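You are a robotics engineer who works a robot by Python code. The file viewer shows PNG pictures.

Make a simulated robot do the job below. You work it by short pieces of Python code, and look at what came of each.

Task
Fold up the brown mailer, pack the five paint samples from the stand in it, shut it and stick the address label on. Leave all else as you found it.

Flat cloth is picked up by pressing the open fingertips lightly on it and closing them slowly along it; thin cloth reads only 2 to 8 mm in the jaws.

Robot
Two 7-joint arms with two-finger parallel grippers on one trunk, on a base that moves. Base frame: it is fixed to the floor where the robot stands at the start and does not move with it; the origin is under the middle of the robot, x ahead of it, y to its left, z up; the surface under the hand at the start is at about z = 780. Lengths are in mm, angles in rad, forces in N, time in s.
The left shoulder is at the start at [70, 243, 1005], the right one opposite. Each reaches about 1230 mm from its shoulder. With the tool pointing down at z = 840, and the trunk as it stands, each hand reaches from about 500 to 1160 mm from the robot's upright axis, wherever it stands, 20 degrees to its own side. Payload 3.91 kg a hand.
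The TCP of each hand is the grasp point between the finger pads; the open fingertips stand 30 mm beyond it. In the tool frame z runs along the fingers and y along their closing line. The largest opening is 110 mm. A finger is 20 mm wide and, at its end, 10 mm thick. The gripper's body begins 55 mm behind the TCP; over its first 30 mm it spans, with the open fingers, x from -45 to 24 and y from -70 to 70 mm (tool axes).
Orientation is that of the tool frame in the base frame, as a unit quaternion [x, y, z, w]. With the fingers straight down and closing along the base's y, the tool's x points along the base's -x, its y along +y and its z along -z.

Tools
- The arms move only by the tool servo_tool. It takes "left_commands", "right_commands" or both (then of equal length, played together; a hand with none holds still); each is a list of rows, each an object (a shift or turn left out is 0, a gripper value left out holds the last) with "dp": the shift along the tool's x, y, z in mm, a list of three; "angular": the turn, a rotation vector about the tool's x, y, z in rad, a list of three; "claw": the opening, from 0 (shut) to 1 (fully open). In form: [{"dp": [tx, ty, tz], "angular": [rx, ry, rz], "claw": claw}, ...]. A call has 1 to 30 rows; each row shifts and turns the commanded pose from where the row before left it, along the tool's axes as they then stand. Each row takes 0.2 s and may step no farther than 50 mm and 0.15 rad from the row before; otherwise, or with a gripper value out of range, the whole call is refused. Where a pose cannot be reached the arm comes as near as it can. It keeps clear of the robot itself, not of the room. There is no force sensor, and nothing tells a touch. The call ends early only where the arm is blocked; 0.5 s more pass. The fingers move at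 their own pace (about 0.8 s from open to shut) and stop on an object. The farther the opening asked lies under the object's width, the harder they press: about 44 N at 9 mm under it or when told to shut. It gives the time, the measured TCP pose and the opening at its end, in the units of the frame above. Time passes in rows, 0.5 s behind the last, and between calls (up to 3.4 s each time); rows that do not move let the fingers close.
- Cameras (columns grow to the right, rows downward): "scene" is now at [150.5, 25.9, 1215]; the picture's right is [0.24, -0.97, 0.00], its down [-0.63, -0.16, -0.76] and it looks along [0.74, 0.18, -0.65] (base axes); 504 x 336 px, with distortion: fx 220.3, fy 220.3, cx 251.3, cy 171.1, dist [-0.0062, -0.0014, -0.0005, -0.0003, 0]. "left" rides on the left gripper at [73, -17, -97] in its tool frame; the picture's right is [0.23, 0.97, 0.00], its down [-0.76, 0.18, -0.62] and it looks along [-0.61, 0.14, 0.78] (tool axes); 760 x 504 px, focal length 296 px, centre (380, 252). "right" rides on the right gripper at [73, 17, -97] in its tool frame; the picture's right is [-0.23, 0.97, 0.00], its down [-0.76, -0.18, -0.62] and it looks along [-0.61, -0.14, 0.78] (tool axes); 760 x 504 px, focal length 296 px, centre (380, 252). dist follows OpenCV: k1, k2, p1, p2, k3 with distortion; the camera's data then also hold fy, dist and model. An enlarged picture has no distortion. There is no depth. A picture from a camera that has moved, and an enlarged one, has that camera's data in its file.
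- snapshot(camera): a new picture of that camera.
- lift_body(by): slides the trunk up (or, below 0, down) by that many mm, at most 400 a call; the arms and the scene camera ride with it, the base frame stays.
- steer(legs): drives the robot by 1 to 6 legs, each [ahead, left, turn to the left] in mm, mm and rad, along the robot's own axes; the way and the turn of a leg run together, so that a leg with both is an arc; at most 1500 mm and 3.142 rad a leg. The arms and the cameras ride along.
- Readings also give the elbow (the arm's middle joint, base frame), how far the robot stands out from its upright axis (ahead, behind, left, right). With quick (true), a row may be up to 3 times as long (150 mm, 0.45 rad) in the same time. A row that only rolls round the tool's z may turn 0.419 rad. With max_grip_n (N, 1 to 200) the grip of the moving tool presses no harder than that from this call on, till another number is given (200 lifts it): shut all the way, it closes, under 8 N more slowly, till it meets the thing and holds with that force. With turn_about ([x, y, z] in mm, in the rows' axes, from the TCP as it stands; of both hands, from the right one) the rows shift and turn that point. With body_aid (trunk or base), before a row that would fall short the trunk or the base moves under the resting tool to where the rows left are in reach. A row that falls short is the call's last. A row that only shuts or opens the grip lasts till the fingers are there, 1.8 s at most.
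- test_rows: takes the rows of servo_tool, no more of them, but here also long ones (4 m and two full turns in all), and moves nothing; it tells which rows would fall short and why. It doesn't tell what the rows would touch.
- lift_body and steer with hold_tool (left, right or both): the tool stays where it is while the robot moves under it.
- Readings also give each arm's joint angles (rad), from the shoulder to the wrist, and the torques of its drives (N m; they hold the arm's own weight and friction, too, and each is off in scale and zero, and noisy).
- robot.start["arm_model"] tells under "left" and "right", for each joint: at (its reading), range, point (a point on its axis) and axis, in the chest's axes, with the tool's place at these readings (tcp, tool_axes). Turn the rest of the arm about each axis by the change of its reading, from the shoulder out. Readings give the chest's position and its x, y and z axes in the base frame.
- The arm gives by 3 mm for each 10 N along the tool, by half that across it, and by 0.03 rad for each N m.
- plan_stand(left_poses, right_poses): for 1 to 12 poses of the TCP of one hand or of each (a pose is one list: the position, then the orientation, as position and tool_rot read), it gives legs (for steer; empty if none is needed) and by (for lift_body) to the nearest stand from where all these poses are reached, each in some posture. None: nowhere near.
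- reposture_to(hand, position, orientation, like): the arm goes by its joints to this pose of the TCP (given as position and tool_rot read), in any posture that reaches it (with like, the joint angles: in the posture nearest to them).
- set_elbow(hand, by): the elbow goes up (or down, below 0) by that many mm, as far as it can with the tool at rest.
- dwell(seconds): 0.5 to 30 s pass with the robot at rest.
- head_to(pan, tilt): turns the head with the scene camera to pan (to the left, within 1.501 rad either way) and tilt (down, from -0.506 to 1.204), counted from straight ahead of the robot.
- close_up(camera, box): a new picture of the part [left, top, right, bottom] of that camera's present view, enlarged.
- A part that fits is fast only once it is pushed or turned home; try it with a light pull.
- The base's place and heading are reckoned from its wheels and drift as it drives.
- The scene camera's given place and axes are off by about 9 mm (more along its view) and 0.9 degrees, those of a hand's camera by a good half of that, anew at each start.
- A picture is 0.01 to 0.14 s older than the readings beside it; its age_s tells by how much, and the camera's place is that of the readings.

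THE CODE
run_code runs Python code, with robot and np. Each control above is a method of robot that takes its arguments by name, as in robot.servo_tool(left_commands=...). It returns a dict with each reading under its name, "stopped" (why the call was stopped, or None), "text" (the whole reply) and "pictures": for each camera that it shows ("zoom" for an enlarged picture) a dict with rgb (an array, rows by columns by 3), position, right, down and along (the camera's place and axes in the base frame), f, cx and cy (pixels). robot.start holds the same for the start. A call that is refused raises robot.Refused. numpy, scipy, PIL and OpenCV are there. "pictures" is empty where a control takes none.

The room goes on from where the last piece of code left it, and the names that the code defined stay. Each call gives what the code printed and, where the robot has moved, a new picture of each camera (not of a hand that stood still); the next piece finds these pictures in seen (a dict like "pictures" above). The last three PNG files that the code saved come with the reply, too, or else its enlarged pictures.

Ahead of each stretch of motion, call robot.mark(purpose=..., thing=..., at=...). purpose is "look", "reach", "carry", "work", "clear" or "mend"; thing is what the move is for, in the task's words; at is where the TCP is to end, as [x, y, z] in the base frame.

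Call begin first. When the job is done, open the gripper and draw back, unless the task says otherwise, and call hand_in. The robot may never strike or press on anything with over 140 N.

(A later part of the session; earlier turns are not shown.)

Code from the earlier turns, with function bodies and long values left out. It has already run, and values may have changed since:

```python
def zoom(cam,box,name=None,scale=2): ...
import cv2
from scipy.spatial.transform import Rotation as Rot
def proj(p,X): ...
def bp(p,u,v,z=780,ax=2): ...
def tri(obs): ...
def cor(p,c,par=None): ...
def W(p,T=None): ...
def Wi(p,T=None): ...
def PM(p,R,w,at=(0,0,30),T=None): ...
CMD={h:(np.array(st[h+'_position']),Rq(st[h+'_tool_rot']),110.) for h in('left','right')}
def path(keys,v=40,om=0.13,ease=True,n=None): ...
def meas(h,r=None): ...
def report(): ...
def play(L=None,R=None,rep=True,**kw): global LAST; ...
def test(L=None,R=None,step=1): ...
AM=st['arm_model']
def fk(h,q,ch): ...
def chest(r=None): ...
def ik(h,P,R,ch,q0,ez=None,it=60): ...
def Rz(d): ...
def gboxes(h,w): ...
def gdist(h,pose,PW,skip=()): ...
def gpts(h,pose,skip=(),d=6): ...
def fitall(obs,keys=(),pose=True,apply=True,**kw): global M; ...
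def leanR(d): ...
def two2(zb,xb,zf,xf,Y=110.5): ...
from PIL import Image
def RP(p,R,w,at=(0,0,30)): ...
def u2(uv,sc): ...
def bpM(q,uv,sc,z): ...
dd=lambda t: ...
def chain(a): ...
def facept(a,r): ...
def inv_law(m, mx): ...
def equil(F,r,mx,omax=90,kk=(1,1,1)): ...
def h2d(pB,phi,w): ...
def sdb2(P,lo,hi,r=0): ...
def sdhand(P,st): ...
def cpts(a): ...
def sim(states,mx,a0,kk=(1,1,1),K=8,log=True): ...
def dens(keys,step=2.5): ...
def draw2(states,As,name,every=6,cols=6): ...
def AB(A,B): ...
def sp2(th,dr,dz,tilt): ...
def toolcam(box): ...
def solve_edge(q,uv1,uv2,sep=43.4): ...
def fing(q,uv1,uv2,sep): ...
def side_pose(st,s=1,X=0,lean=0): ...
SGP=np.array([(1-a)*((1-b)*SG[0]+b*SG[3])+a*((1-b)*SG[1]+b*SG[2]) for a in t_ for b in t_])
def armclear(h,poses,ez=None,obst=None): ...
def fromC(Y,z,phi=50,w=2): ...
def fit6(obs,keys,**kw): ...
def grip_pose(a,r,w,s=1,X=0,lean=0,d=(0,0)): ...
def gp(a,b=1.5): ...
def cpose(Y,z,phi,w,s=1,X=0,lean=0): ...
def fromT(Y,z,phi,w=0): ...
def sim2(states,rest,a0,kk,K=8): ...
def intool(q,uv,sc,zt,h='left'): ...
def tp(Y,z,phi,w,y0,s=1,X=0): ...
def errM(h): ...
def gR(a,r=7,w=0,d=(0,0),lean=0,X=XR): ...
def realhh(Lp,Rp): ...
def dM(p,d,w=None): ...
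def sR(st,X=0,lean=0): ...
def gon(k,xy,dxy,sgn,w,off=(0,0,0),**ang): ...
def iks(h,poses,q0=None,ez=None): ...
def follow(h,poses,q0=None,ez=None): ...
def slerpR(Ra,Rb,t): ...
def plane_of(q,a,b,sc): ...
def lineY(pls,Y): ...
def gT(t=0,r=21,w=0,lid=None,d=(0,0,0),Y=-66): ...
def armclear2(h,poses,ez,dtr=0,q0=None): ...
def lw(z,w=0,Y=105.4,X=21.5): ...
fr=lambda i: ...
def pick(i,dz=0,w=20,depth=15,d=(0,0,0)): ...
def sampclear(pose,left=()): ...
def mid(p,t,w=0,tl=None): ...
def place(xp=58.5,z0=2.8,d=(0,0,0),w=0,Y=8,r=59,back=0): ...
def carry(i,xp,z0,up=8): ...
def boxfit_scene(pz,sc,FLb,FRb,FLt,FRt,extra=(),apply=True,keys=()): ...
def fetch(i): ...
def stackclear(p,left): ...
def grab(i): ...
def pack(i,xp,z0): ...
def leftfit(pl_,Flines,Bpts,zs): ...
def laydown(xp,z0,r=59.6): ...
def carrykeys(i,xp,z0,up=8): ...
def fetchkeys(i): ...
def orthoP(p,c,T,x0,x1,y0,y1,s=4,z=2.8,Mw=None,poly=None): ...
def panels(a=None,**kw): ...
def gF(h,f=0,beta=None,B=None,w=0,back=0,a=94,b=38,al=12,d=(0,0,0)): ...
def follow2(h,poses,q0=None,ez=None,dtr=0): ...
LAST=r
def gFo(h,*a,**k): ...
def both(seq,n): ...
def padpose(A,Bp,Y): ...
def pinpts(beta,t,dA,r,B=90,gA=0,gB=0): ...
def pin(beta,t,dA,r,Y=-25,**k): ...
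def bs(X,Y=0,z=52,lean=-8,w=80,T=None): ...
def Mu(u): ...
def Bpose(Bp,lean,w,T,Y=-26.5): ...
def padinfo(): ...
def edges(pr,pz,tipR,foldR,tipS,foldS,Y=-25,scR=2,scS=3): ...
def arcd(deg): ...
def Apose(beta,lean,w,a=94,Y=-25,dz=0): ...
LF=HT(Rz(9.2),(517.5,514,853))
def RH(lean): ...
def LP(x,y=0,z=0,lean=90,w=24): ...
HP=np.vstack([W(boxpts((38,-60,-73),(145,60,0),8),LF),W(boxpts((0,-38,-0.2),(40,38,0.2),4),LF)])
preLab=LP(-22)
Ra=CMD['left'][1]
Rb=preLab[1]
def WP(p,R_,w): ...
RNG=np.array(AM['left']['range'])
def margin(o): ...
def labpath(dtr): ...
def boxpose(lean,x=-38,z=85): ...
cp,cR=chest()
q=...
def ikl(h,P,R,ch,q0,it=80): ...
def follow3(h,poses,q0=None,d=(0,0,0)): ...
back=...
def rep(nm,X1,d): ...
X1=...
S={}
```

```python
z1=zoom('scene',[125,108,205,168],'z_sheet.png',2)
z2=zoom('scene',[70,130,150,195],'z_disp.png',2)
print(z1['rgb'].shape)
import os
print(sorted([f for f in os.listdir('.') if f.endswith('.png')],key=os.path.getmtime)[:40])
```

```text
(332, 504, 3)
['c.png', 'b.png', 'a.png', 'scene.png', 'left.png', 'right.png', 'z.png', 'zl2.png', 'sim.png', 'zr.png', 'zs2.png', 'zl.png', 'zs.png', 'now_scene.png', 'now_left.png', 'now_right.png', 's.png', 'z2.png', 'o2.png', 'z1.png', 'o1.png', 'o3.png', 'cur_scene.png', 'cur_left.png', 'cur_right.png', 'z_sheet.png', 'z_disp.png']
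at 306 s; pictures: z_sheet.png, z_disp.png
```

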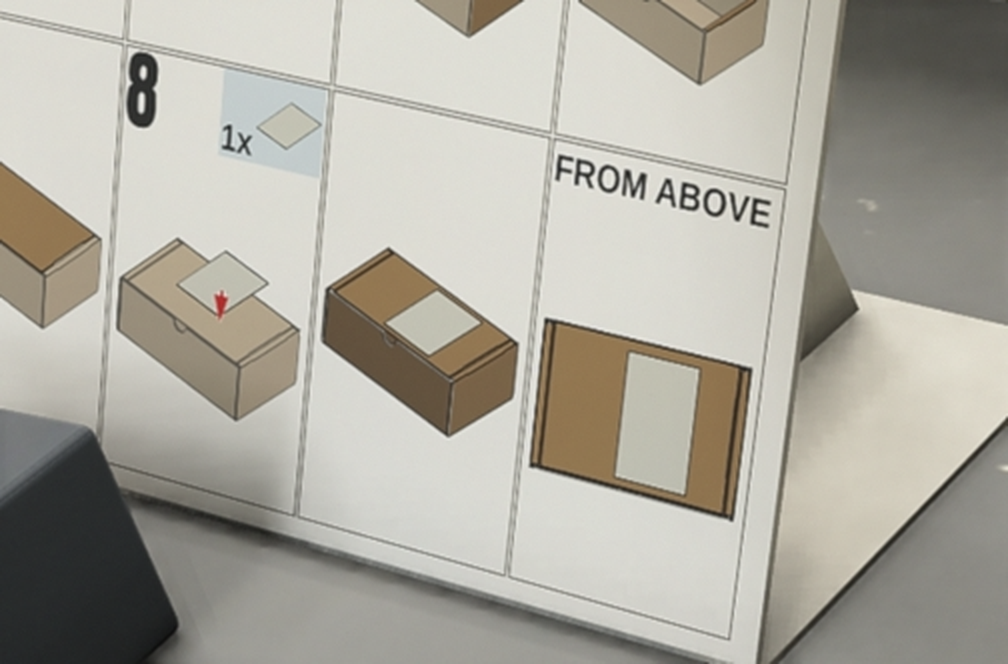

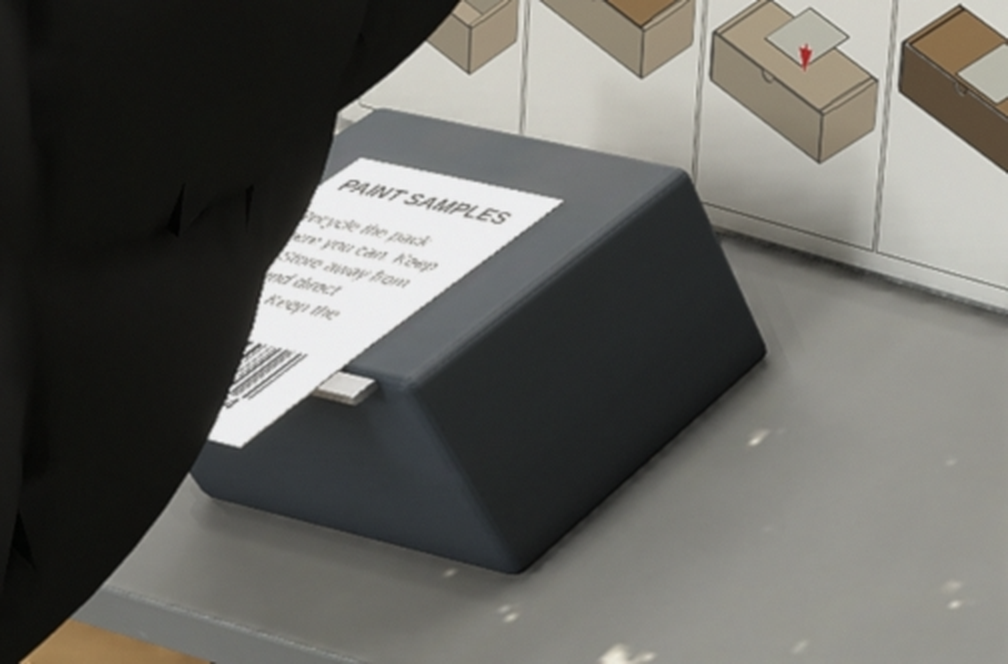

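```python
l0=CMD['left']; r0=CMD['right']
l1=dM(l0,(9,0,8)); l2=dM(l0,(12,0,30))
r1=dM(r0,(-2,0,10)); r2=dM(r0,(-5,0,32))
robot.mark(purpose='clear',thing='brown mailer',at=(l2[0]+np.array([0,0,280])).tolist())
play(L=[l1,l2],R=[r1,r2])
c0=np.array(LAST['chest position']); pl0=np.array(LAST['left_position']); pr0=np.array(LAST['right_position'])
r=robot.lift_body(by=290); print(r['text']); LAST=r
print(np.array(LAST['chest position'])-c0, np.array(LAST['left_position'])-pl0, np.array(LAST['right_position'])-pr0)
```

```text
left tipM [88.  -1.2 86.7] err(M) [ 3.5 -0.8  0.8] rot [ 0.2 -0.4  0.3] w 80.0 elbow [ 652.  302. 1199.] q [ 1.89  0.3  -1.96  1.44  2.08 -1.41  1.11]
right tipM [-60.9 -26.2  89.1] err(M) [ 1.  -0.2  1.6] rot [-0.  -0.2  0.1] w 62.3 elbow [ 722. -595. 1287.] q [ 2.16  0.61 -2.16  2.18 -1.68  1.06 -0.1 ]
t: 311.5
left_position: [981.7, -48.1, 1185.0]
left_tool_rot: [-0.151, 0.984, -0.012, -0.092]
left_width: 80.0
left_joint angles: [1.894, 0.298, -1.972, 1.447, 2.086, -1.4, 1.114]
left_joint torques: [80.12, 2.77, 11.85, -6.03, -0.05, 0.16, 0.16]
left_elbow: [649.8, 298.8, 1490.4]
right_position: [832.3, -121.7, 1186.1]
right_tool_rot: [0.591, 0.788, 0.139, 0.104]
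right_width: 62.3
right_joint angles: [2.168, 0.604, -2.171, 2.19, -1.682, 1.054, -0.096]
right_joint torques: [26.4, -5.89, 12.6, 2.17, -0.95, 0.36, -0.71]
right_elbow: [718.7, -594.6, 1576.7]
trunk travel left (down, up): [-781.0, 159.0]
robot x, y, heading: [161.1, -171.6, 0.199]
stands out: [931.0, 270.0, 461.0, 621.0]
chest position: [173.7, -172.6, 1334.8]
chest axes: [[0.9802, 0.1977, -0.0109], [-0.1977, 0.9803, 0.0013], [0.0109, 0.0009, 0.9999]]
head pan, tilt: [0.246, 0.7]
[  2.6  -0.1 288.4] [  0.4  -1.1 288.8] [  0.3  -0.8 288.8]
at 311 s; pictures: scene, right, left
```

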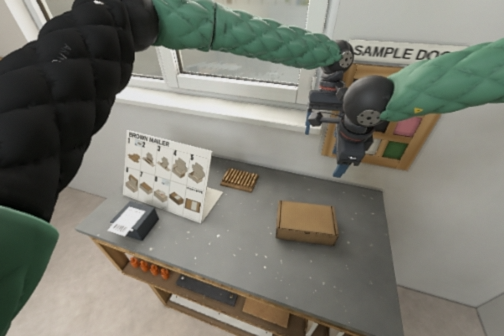

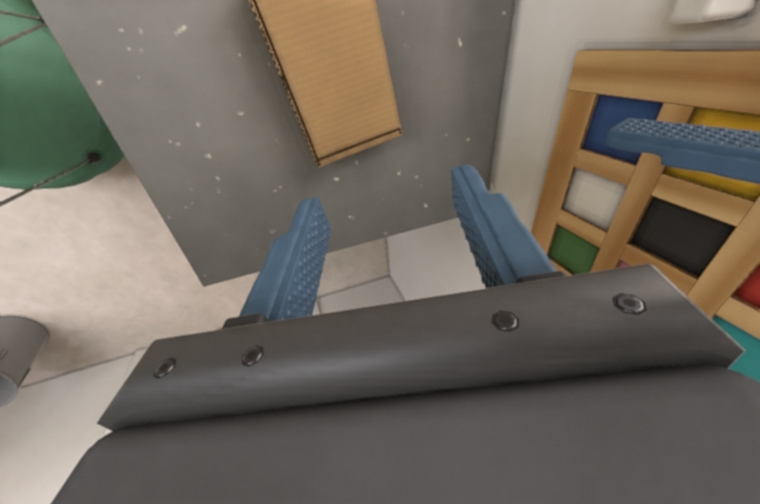

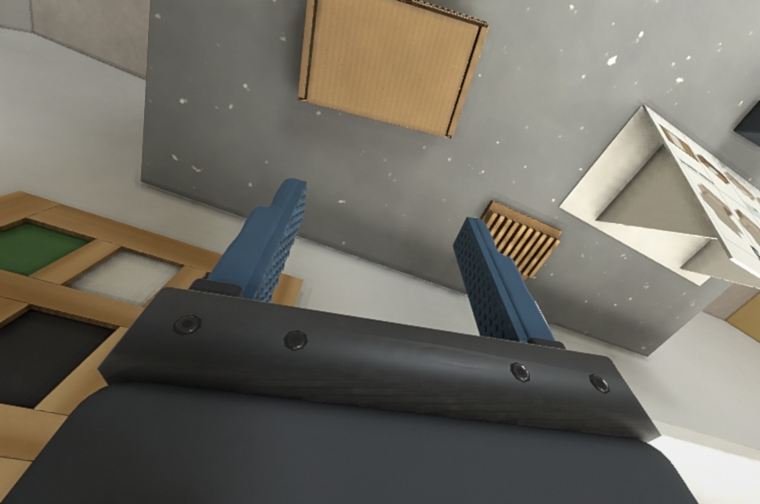

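```python
dz=np.array([0.3,-0.9,288.8])
CMD['left']=(CMD['left'][0]+dz,CMD['left'][1],CMD['left'][2]); CMD['right']=(CMD['right'][0]+dz,CMD['right'][1],CMD['right'][2])
report()
zb=zoom('scene',[265,192,349,248],'zb.png',3)
zd=zoom('scene',[95,190,179,246],'zd.png',3)
zl=zoom('left',[280,0,505,150],'zl.png',2)
for z in (zb,zd,zl): print({k:(v.shape if k=='rgb' else v) for k,v in z.items()})
```

```text
left tipM [ 88.   -2.3 375.5] err(M) [ 3.5 -1.   0.8] rot [ 0.2 -0.4  0.3] w 80.0 elbow [ 650.  299. 1490.] q [ 1.89  0.3  -1.97  1.45  2.09 -1.4   1.11]
right tipM [-60.9 -27.  377.9] err(M) [ 1.  -0.1  1.6] rot [0.  0.  0.1] w 62.3 elbow [ 719. -595. 1577.] q [ 2.17  0.6  -2.17  2.19 -1.68  1.05 -0.1 ]
{'position': array([ 311.3, -121.7, 1546.1]), 'right': array([ 0.4299, -0.9029, -0.0039]), 'down': array([-0.5895, -0.2774, -0.7587]), 'along': array([ 0.6839,  0.3285, -0.6515]), 'f': 1299.3, 'cx': -77.4, 'cy': -123.4, 'age_s': 0.037, 'rgb': (332, 504, 3)}
{'position': array([ 311.3, -121.7, 1546.1]), 'right': array([ 0.4299, -0.9029, -0.0039]), 'down': array([-0.5895, -0.2774, -0.7587]), 'along': array([ 0.6839,  0.3285, -0.6515]), 'f': 1295.4, 'cx': 926.0, 'cy': -111.2, 'age_s': 0.037, 'rgb': (332, 504, 3)}
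{'position': array([ 934.6,  -81.2, 1293.4]), 'right': array([-0.5056,  0.8616,  0.0452]), 'down': array([0.7708, 0.4275, 0.4724]), 'along': array([ 0.3877,  0.2737, -0.8802]), 'f': 993.4, 'cx': 338.0, 'cy': 846.7, 'age_s': 0.023, 'rgb': (504, 760, 3)}
at 311 s; pictures: zb.png, zd.png, zl.png
```

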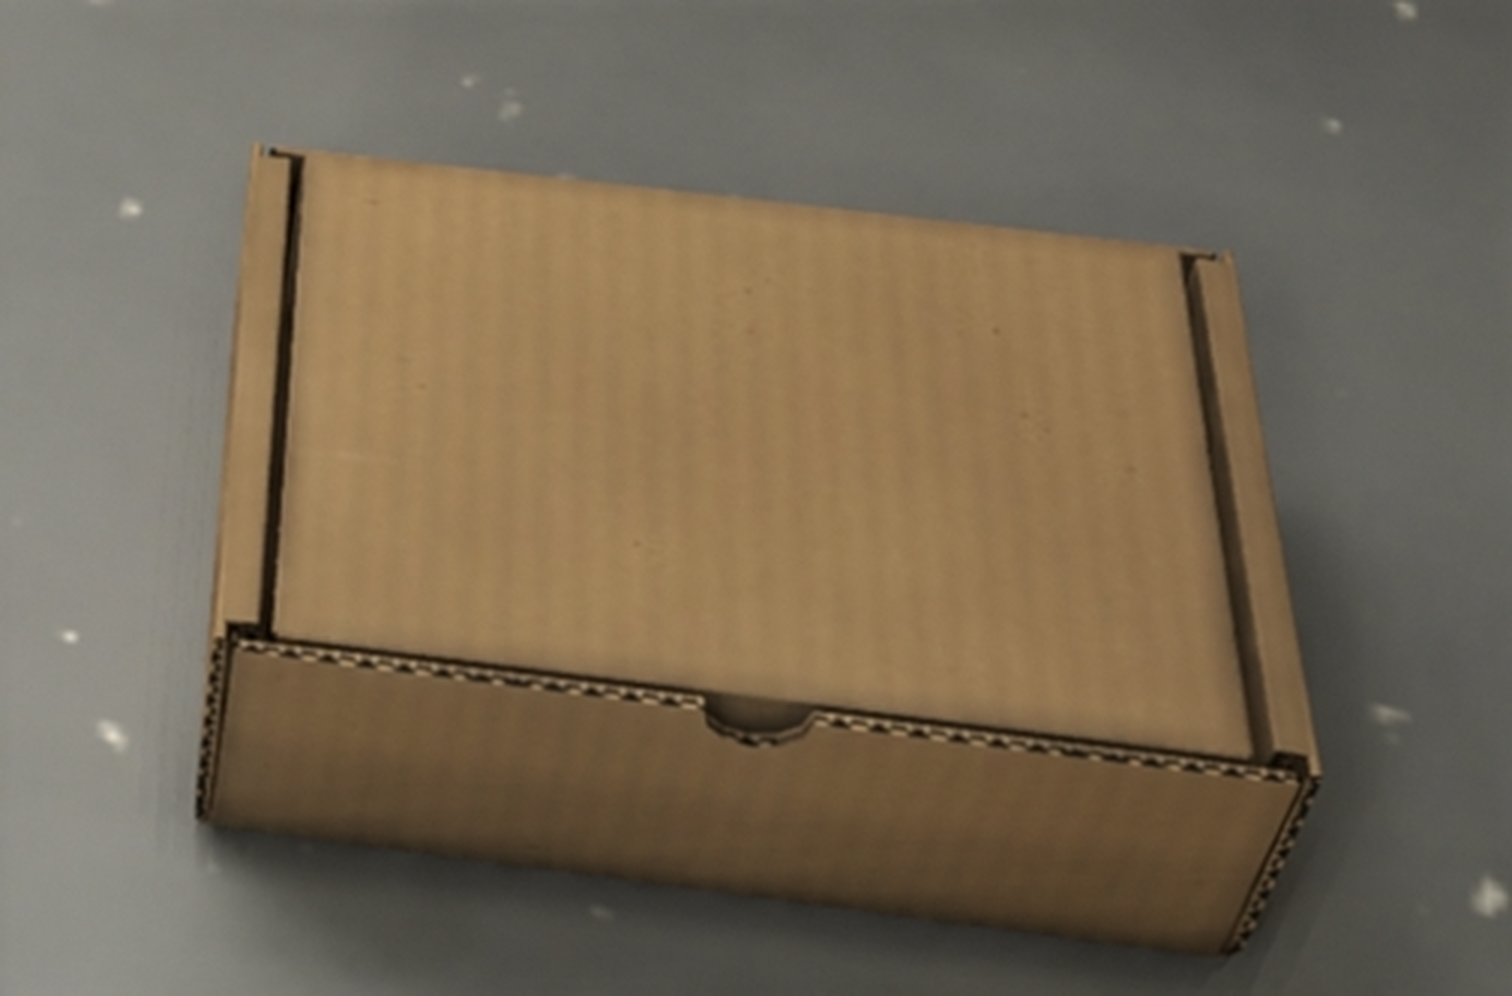

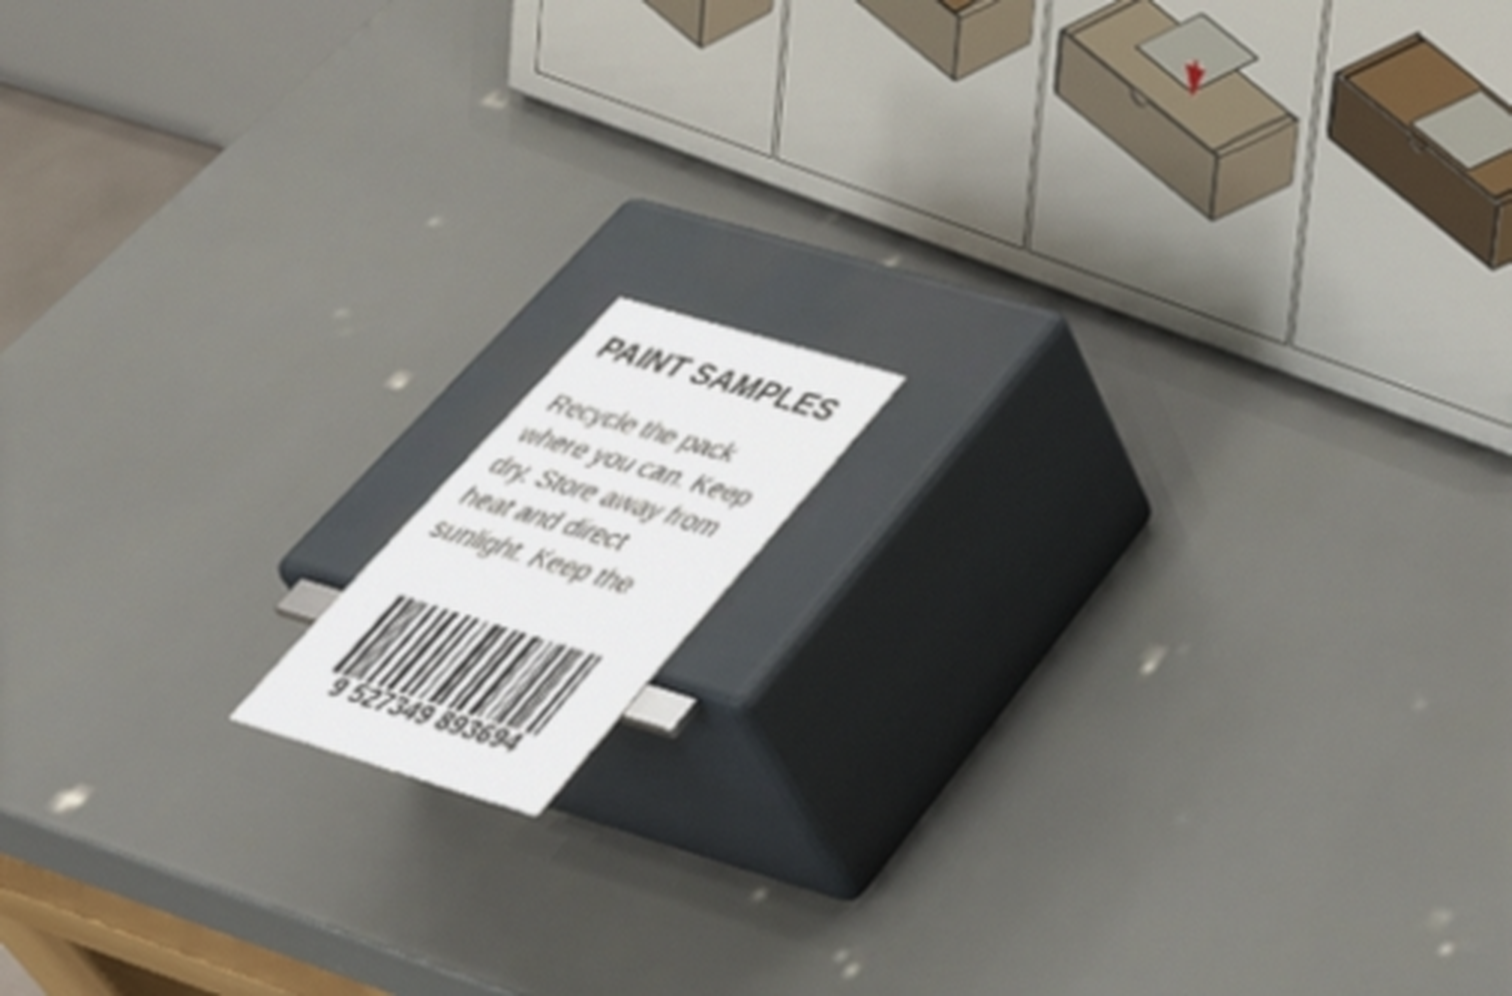

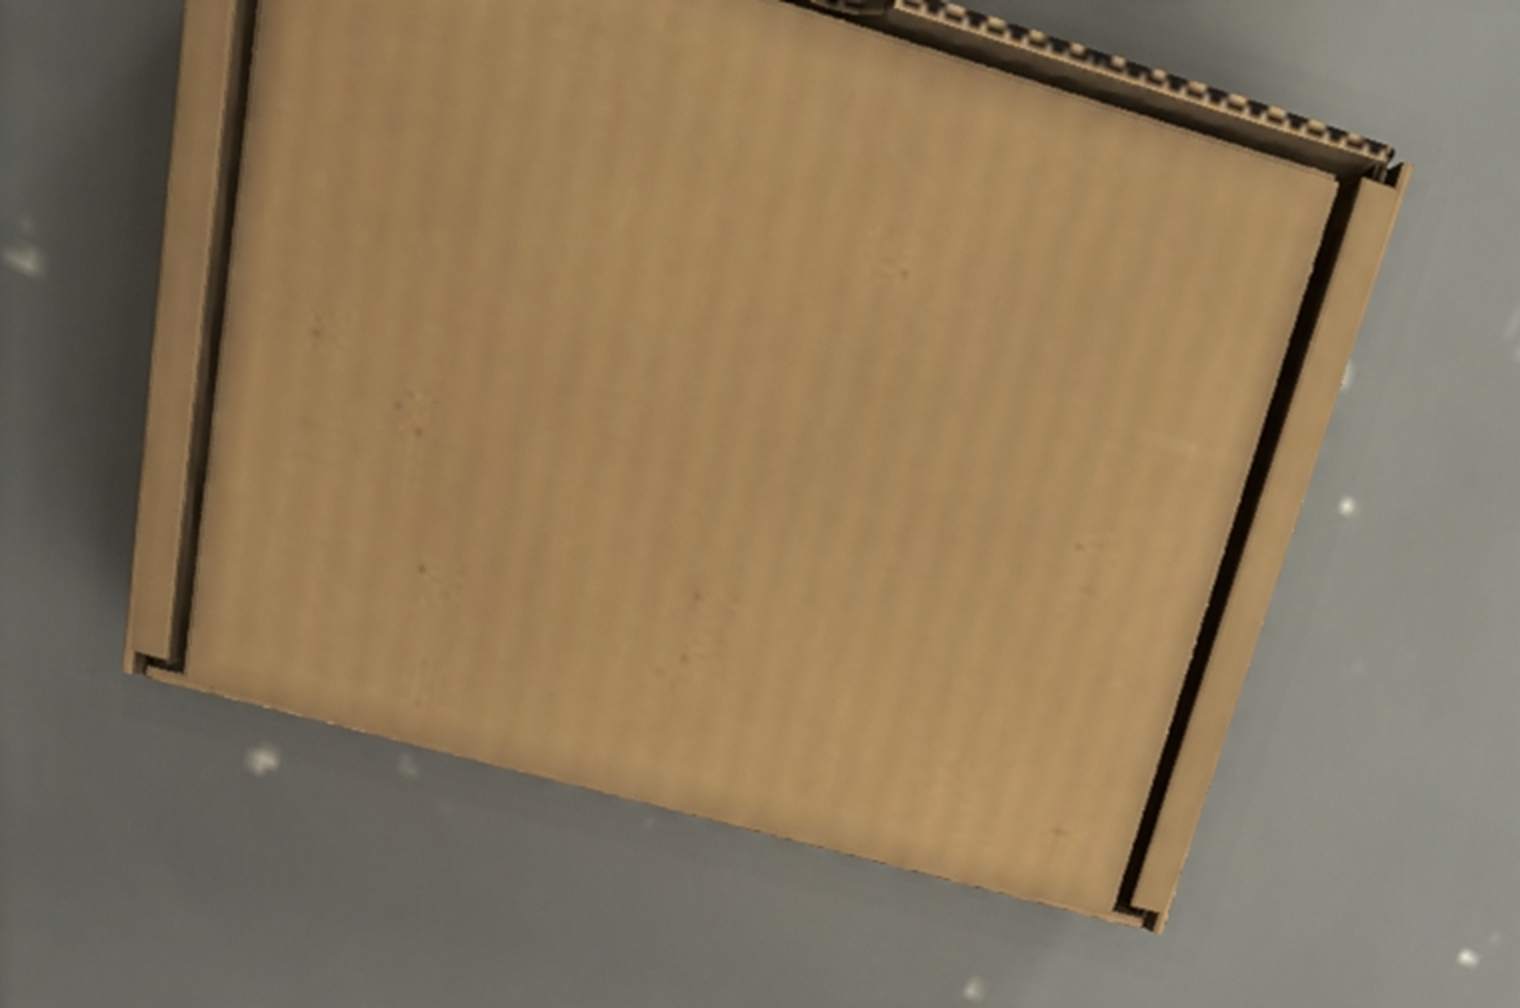

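```python
obs=[(zb,'scene','base',(-68,109.7,0),(198,820),3),(zb,'scene','base',(-68,-109.7,0),(1236,955),3),(zb,'scene','oL',(-68,176.5,0),(213,637),3),(zb,'scene','oR',(-68,-176.5,0),(1322,776),3),
     (zb,'scene','oL',(68,176.5,0),(253,144),3),(zb,'scene','oR',(68,-176.5,0),(1234,252),3)]
fitall(obs,apply=False)
obs2=[(zl,'left','oL',(-68,176.5,0),(1413,165),2),(zl,'left','oL',(68,176.5,0),(1164,933),2),(zl,'left','oR',(68,-176.5,0),(124,672),2)]
fitall(obs2,apply=False)
qs=cor(zb,'scene'); ql=cor(zl,'left')
for nm,a,b in [('FL',(213,637),(1413,165)),('BL',(253,144),(1164,933)),('BR',(1234,252),(124,672)),('lidFL',(273,635),(1338,180)),('lidBL',(305,157),(1113,908)),('lidBR',(1180,254),(186,674))]:
    X,res=tri([(qs,*u2(a,3)),(ql,*u2(b,2))]); print(nm,Wi(X).round(1),np.round(res,1))
qd=cor(zd,'scene')
for nm,uv in [('FL',(229,718)),('FR',(538,816)),('BR',(907,378)),('BL',(620,296))]:
    X=bp(qd,*u2(uv,3),853); print(nm,X.round(1),(np.linalg.inv(LF)@np.r_[X,1])[:3].round(1))
for nm,uv,z in [('barL',(276,606),851),('barR',(677,730),851),('barRb',(697,698),851),('bodyFRb',(855,900),780),('bodyBRb',(1153,515),780),('bodyBRt',(1064,312),852),('bodyBLt',(632,198),852)]:
    X=bp(qd,*u2(uv,3),z); print(nm,X.round(1),(np.linalg.inv(LF)@np.r_[X,1])[:3].round(1))
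print(Ra,Rb,preLab)
```

```text
shift [-3.67 -0.12 -0.47] {} res [-1.1  0.7  0.3  1.   0.3 -0.3  0.2 -0.3  0.  -0.6  0.  -0.6]
M [891.9 -74.4] 17.85
shift [-3.57 -0.17 -0.35] {} res [ 0.3 -0.2 -0.2  0.2 -0.1  0.1]
M [891.9 -74.4] 17.85
FL [-70.7 110.4  68.7] [0.3 0.3]
BL [ 64.9 109.4  69. ] [0.2 0.2]
BR [  63.7 -110.7   68.3] [0.1 0.1]
lidFL [-66.3  98.3  65.6] [0. 0.]
lidBL [62.5 97.2 68.9] [0. 0.]
lidBR [ 61.3 -98.7  68.4] [0.1 0.1]
FL [511.7 551.9 853. ] [ 0.3 38.3  0. ]
FR [523.2 476.2 853. ] [ -0.4 -38.2   0. ]
BR [636.4 494.3 853. ] [114.3 -38.5   0. ]
BL [625.4 570.4 853. ] [115.5  38.4   0. ]
barL [535.1 569.2 851. ] [26.2 51.6 -2. ]
barR [550.2 469.1 851. ] [ 25.1 -49.6  -2. ]
barRb [557.5 471.5 851. ] [ 32.7 -48.3  -2. ]
bodyFRb [559.3 461.2 780. ] [ 32.9 -58.8 -73. ]
bodyBRb [664.7 476.6 780. ] [139.3 -60.5 -73. ]
bodyBRt [666.1 477.7 852. ] [140.8 -59.6  -1. ]
bodyBLt [647.9 592.7 852. ] [141.3  56.8  -1. ]
[[-0.93817257 -0.29423839 -0.18236227]
 [-0.2888324   0.95573206 -0.05614333]
 [ 0.190809    0.         -0.98162718]] [[-0.15988119  0.          0.98713627]
 [ 0.98713627  0.          0.15988119]
 [-0.          1.         -0.        ]] (array([466.16891422, 505.68617824, 853.        ]), array([[-0.15988119,  0.        ,  0.98713627],
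       [ 0.98713627,  0.        ,  0.15988119],
       [-0.        ,  1.        , -0.        ]]), 24.0)
at 311 s; pictures: none, as the robot has not moved
```

```python
fitall(obs+obs2,apply=True)
Lp=labpath(0); print(len(Lp))
o=follow3('left',Lp); print(np.round(o,2)); print(margin(o))
test(L=Lp)
for p in Lp: print((p[0]+30*p[1][:,2]).round(), p[1][:,2].round(2), gdist('left',p,SGP)[0], gdist('left',p,HP)[0], round(p[2]))
```

```text
shift [-3.63 -0.12 -0.41] {} res [-1.   0.8  0.3  0.9  0.4 -0.2  0.2 -0.4 -0.1 -0.6 -0.1 -0.7  0.4 -0.1 -0.2  0.2 -0.1 -0.1]
M [888.4 -75.7] 17.44
22
[[   1.9     0.34   -1.99    1.5     2.06   -1.39    1.09    0.    645.86  320.31 1491.24]
 [   1.94    0.42   -2.02    1.61    2.     -1.38    1.09    0.    622.13  353.59 1502.89]
 [   1.97    0.48   -2.06    1.72    1.93   -1.36    1.08    0.    597.48  383.85 1511.77]
 [   2.      0.55   -2.09    1.82    1.85   -1.34    1.08    0.    572.32  411.21 1518.3 ]
 [   2.03    0.61   -2.13    1.92    1.77   -1.33    1.09    0.    547.19  435.47 1523.18]
 [   2.06    0.66   -2.18    2.02    1.66   -1.31    1.1     0.    524.2   456.07 1525.1 ]
 [   2.07    0.71   -2.24    2.12    1.53   -1.3     1.13    0.    503.75  474.56 1522.2 ]
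 [   2.08    0.75   -2.3     2.21    1.38   -1.3     1.16    0.    485.18  491.75 1514.97]
 [   2.08    0.8    -2.37    2.29    1.22   -1.3     1.19    0.    466.8   508.71 1503.93]
 [   2.07    0.85   -2.45    2.36    1.05   -1.31    1.21    0.    445.76  526.48 1490.19]
 [   2.06    0.91   -2.55    2.42    0.83   -1.35    1.22    0.    422.05  544.5  1473.26]
 [   1.97    1.05   -2.56    2.47    0.57   -1.43    1.13    0.    370.73  578.59 1420.1 ]
 [   1.86    1.19   -2.56    2.49    0.31   -1.46    1.02    0.    304.58  603.48 1370.55]
 [   1.76    1.33   -2.56    2.49    0.06   -1.43    0.91    0.    235.37  615.23 1335.81]
 [   1.68    1.44   -2.56    2.46   -0.18   -1.35    0.84    0.    174.08  616.78 1316.68]
 [   1.6     1.54   -2.56    2.43   -0.42   -1.27    0.8     0.    120.57  612.39 1308.29]
 [   1.54    1.61   -2.56    2.38   -0.65   -1.18    0.82    0.     78.65  605.4  1307.31]
 [   1.48    1.66   -2.56    2.31   -0.87   -1.13    0.88    0.     53.65  599.76 1309.77]
 [   1.43    1.66   -2.56    2.23   -1.08   -1.12    0.97    0.     48.45  598.49 1311.74]
 [   1.39    1.63   -2.56    2.13   -1.26   -1.15    1.05    0.     62.5   601.97 1310.28]
 [   1.34    1.58   -2.56    2.03   -1.41   -1.22    1.12    0.     87.    606.91 1304.84]
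 [   1.31    1.56   -2.56    1.98   -1.46   -1.26    1.15    0.    100.05  608.98 1300.98]]
[0.89 0.75 0.01 0.02 0.8  0.55 1.79]
n 22 step 1 every row is in reach
[ 956.  -26. 1154.] [-0.16 -0.03 -0.99] 323.4 610.5 78
[ 929.   13. 1150.] [-0.13  0.02 -0.99] 284.1 570.3 74
[ 901.   49. 1144.] [-0.1   0.07 -0.99] 247.7 531.2 70
[ 872.   82. 1136.] [-0.06  0.11 -0.99] 215.5 493.6 67
[ 842.  112. 1127.] [-0.02  0.16 -0.99] 189.5 458.3 63
[ 812.  140. 1113.] [ 0.03  0.21 -0.98] 169.3 422.2 60
[ 780.  164. 1092.] [ 0.08  0.26 -0.96] 157.0 384.9 57
[ 749.  187. 1068.] [ 0.14  0.31 -0.94] 153.1 347.3 54
[ 718.  211. 1044.] [ 0.2   0.35 -0.92] 153.0 310.9 51
[ 688.  237. 1022.] [ 0.26  0.39 -0.89] 156.6 275.7 48
[ 660.  265. 1000.] [ 0.34  0.43 -0.84] 164.2 239.6 45
[632. 295. 978.] [ 0.42  0.46 -0.78] 172.8 202.0 43
[605. 325. 957.] [ 0.51  0.49 -0.71] 180.2 165.4 40
[582. 354. 938.] [ 0.59  0.49 -0.64] 189.5 130.9 38
[561. 380. 923.] [ 0.66  0.49 -0.56] 197.8 101.3 36
[542. 403. 912.] [ 0.74  0.47 -0.48] 207.1 79.0 33
[523. 425. 903.] [ 0.81  0.44 -0.39] 217.4 59.7 31
[508. 446. 894.] [ 0.87  0.4  -0.3 ] 225.7 41.5 29
[499. 466. 885.] [ 0.92  0.34 -0.21] 229.0 33.1 27
[496. 485. 873.] [ 0.95  0.28 -0.12] 225.3 26.2 25
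[496. 503. 860.] [ 0.98  0.2  -0.04] 220.1 23.8 24
[496. 510. 853.] [ 0.99  0.16 -0.  ] 217.5 25.0 24
at 311 s; pictures: scene
```

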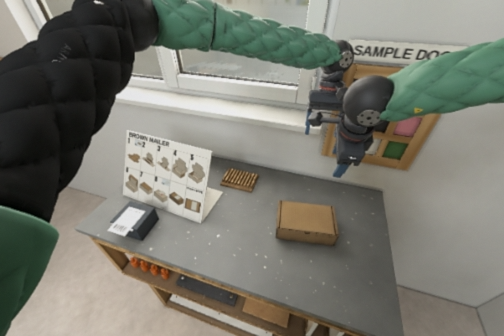

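```python
ze=zoom('scene',[60,190,228,302],'ze.png',3)
print(gboxes('left',24))
```

```text
{'f+': ((-10, 12.0, 5), (10, 22.0, 30)), 'f-': ((-10, -22.0, 5), (10, -12.0, 30)), 'g+': ((-10, 12.0, -55), (10, 26.5, 5)), 'g-': ((-10, -26.5, -55), (10, -12.0, 5)), 'rail': ((-24, -55, -75), (24, 55, -55)), 'body': ((-28, -55, -102), (28, 55, -75)), 'fl': ((-45, -40, -140), (40, 40, -80)), 'wr': ((-50, -50, -240), (50, 50, -140)), 'cam': ((58, -33, -135), (102, -1, -90))}
at 311 s; pictures: ze.png
```

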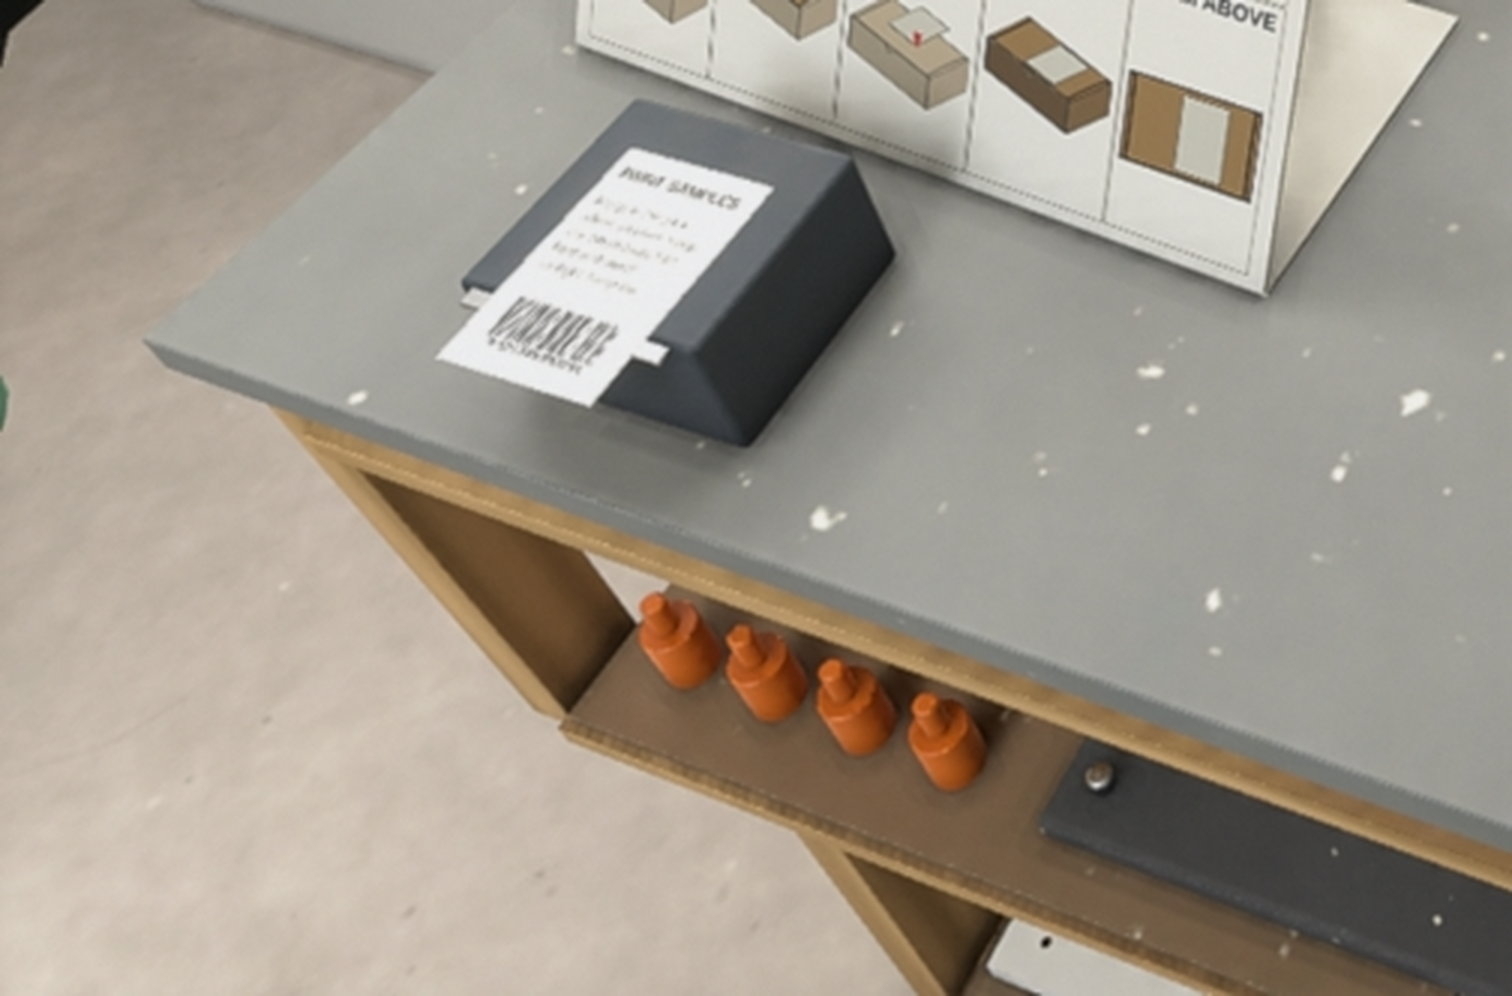

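```python
qe=cor(ze,'scene'); LFi=np.linalg.inv(LF)
def inL(X): return (np.asarray(X)-LF[:3,3])@LF[:3,:3]
E=[bp(qe,*u2(uv,3),780) for uv in [(146,341),(620,508),(1510,822)]]
for X in E: print(X.round(1),inL(X).round(1))
e0,e1=E[0],E[2]; ed=(e1-e0)/np.linalg.norm(e1-e0); en=np.array([-ed[1],ed[0],0]); print(en)
for p in Lp[12:]+[LP(19,w=24)]:
    G=gpts('left',p); over=(G-e0)@en>-10
    print(round(G[over,2].min()-780,1),round(G[:,2].min()-780,1))
```

```text
[479.1 751.9 780. ] [  0.1 241.  -73. ]
[514.8 488.4 780. ] [ -6.8 -24.8 -73. ]
[569.3  84.3 780. ] [ -17.6 -432.4  -73. ]
[0.99100698 0.13381018 0.        ]
154.3 154.3
134.0 134.0
118.1 118.1
106.5 106.5
99.0 97.4
128.6 83.2
Traceback (most recent call last):
  File "code238", line 8, in <module>
    print(round(G[over,2].min()-780,1),round(G[:,2].min()-780,1))
                ~~~~~~~~~~~~~^^
ValueError: zero-size array to reduction operation minimum which has no identity
at 311 s; pictures: none, as the robot has not moved
```

```python
robot.mark(purpose='reach',thing='address label',at=LP(19)[0].tolist())
play(L=Lp)
P,R,w=meas('left'); print('tipL',inL(P+30*R[:,2]).round(1), np.degrees(LF[:3,:3].T@Rot.from_matrix(R@CMD['left'][1].T).as_rotvec()).round(1), LAST['chest position'])
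```

```text
left tipM [-197.9  677.7   74.3] err(M) [1.  0.8 1.3] rot [ 0.4 -0.1 -0.1] w 24.7 elbow [  90.  611. 1300.] q [ 1.01  1.56 -2.25  1.99 -1.46 -1.26  1.13]
right tipM [-56.5 -24.4 379.8] err(M) [1.5 2.9 3.5] rot [-0.1 -0.1  0.1] w 62.3 elbow [ 721. -596. 1579.] q [ 2.16  0.6  -2.18  2.18 -1.68  1.04 -0.11]
tipL [-21.1   0.9   1.3] [ 0.4 -0.1 -0.1] [168.2, -168.1, 1339.1]
at 318 s; pictures: scene, left
```

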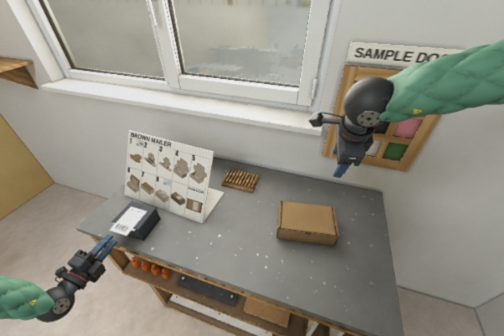

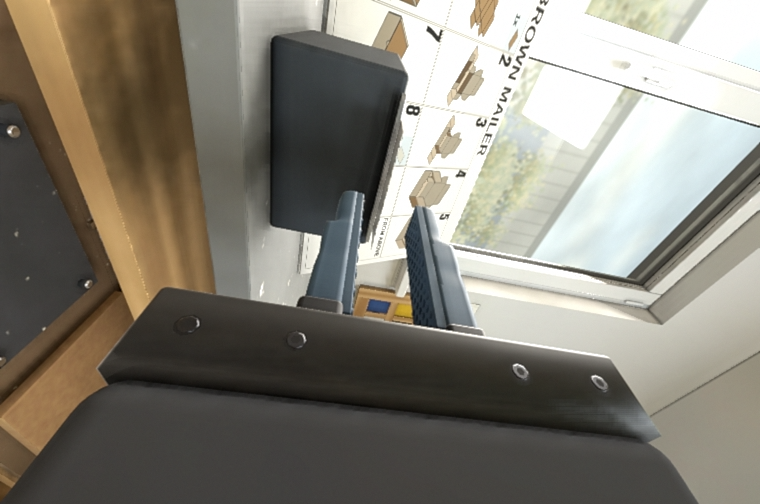

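```python
zl=zoom('left',[260,60,530,260],'zl.png',2)
zs=zoom('scene',[85,196,169,262],'zs.png',3)
ql=cor(zl,'left')
im=np.array(Image.open('zl.png'))
def drawL(im,q,pts,sc,col=(255,0,0),closed=True):
    X=np.array([W(p,LF) for p in pts]); uv=(proj(q,X)+0.5)*sc-0.5
    cv2.polylines(im,[np.round(uv*16).astype(np.int32)],closed,col,1,cv2.LINE_AA,4); return uv
print(drawL(im,ql,[(0,38,0),(0,-38,0),(114,-38,0),(114,38,0)],2))
print(drawL(im,ql,[(25.5,50,-1),(25.5,-50,-1),(33,-50,-1),(33,50,-1)],2,(0,255,0)))
Image.fromarray(im).save('zl2.png')
```

```text
[[787.73210093 336.44200718]
 [628.44025036 936.79562803]
 [650.10271665 568.35201645]
 [753.25909327 122.83681519]]
[[797.7483821  148.09539249]
 [611.2794505  892.84213469]
 [613.50617891 863.70834883]
 [794.14453569 134.70872605]]
at 318 s; pictures: zl.png, zs.png, zl2.png
```

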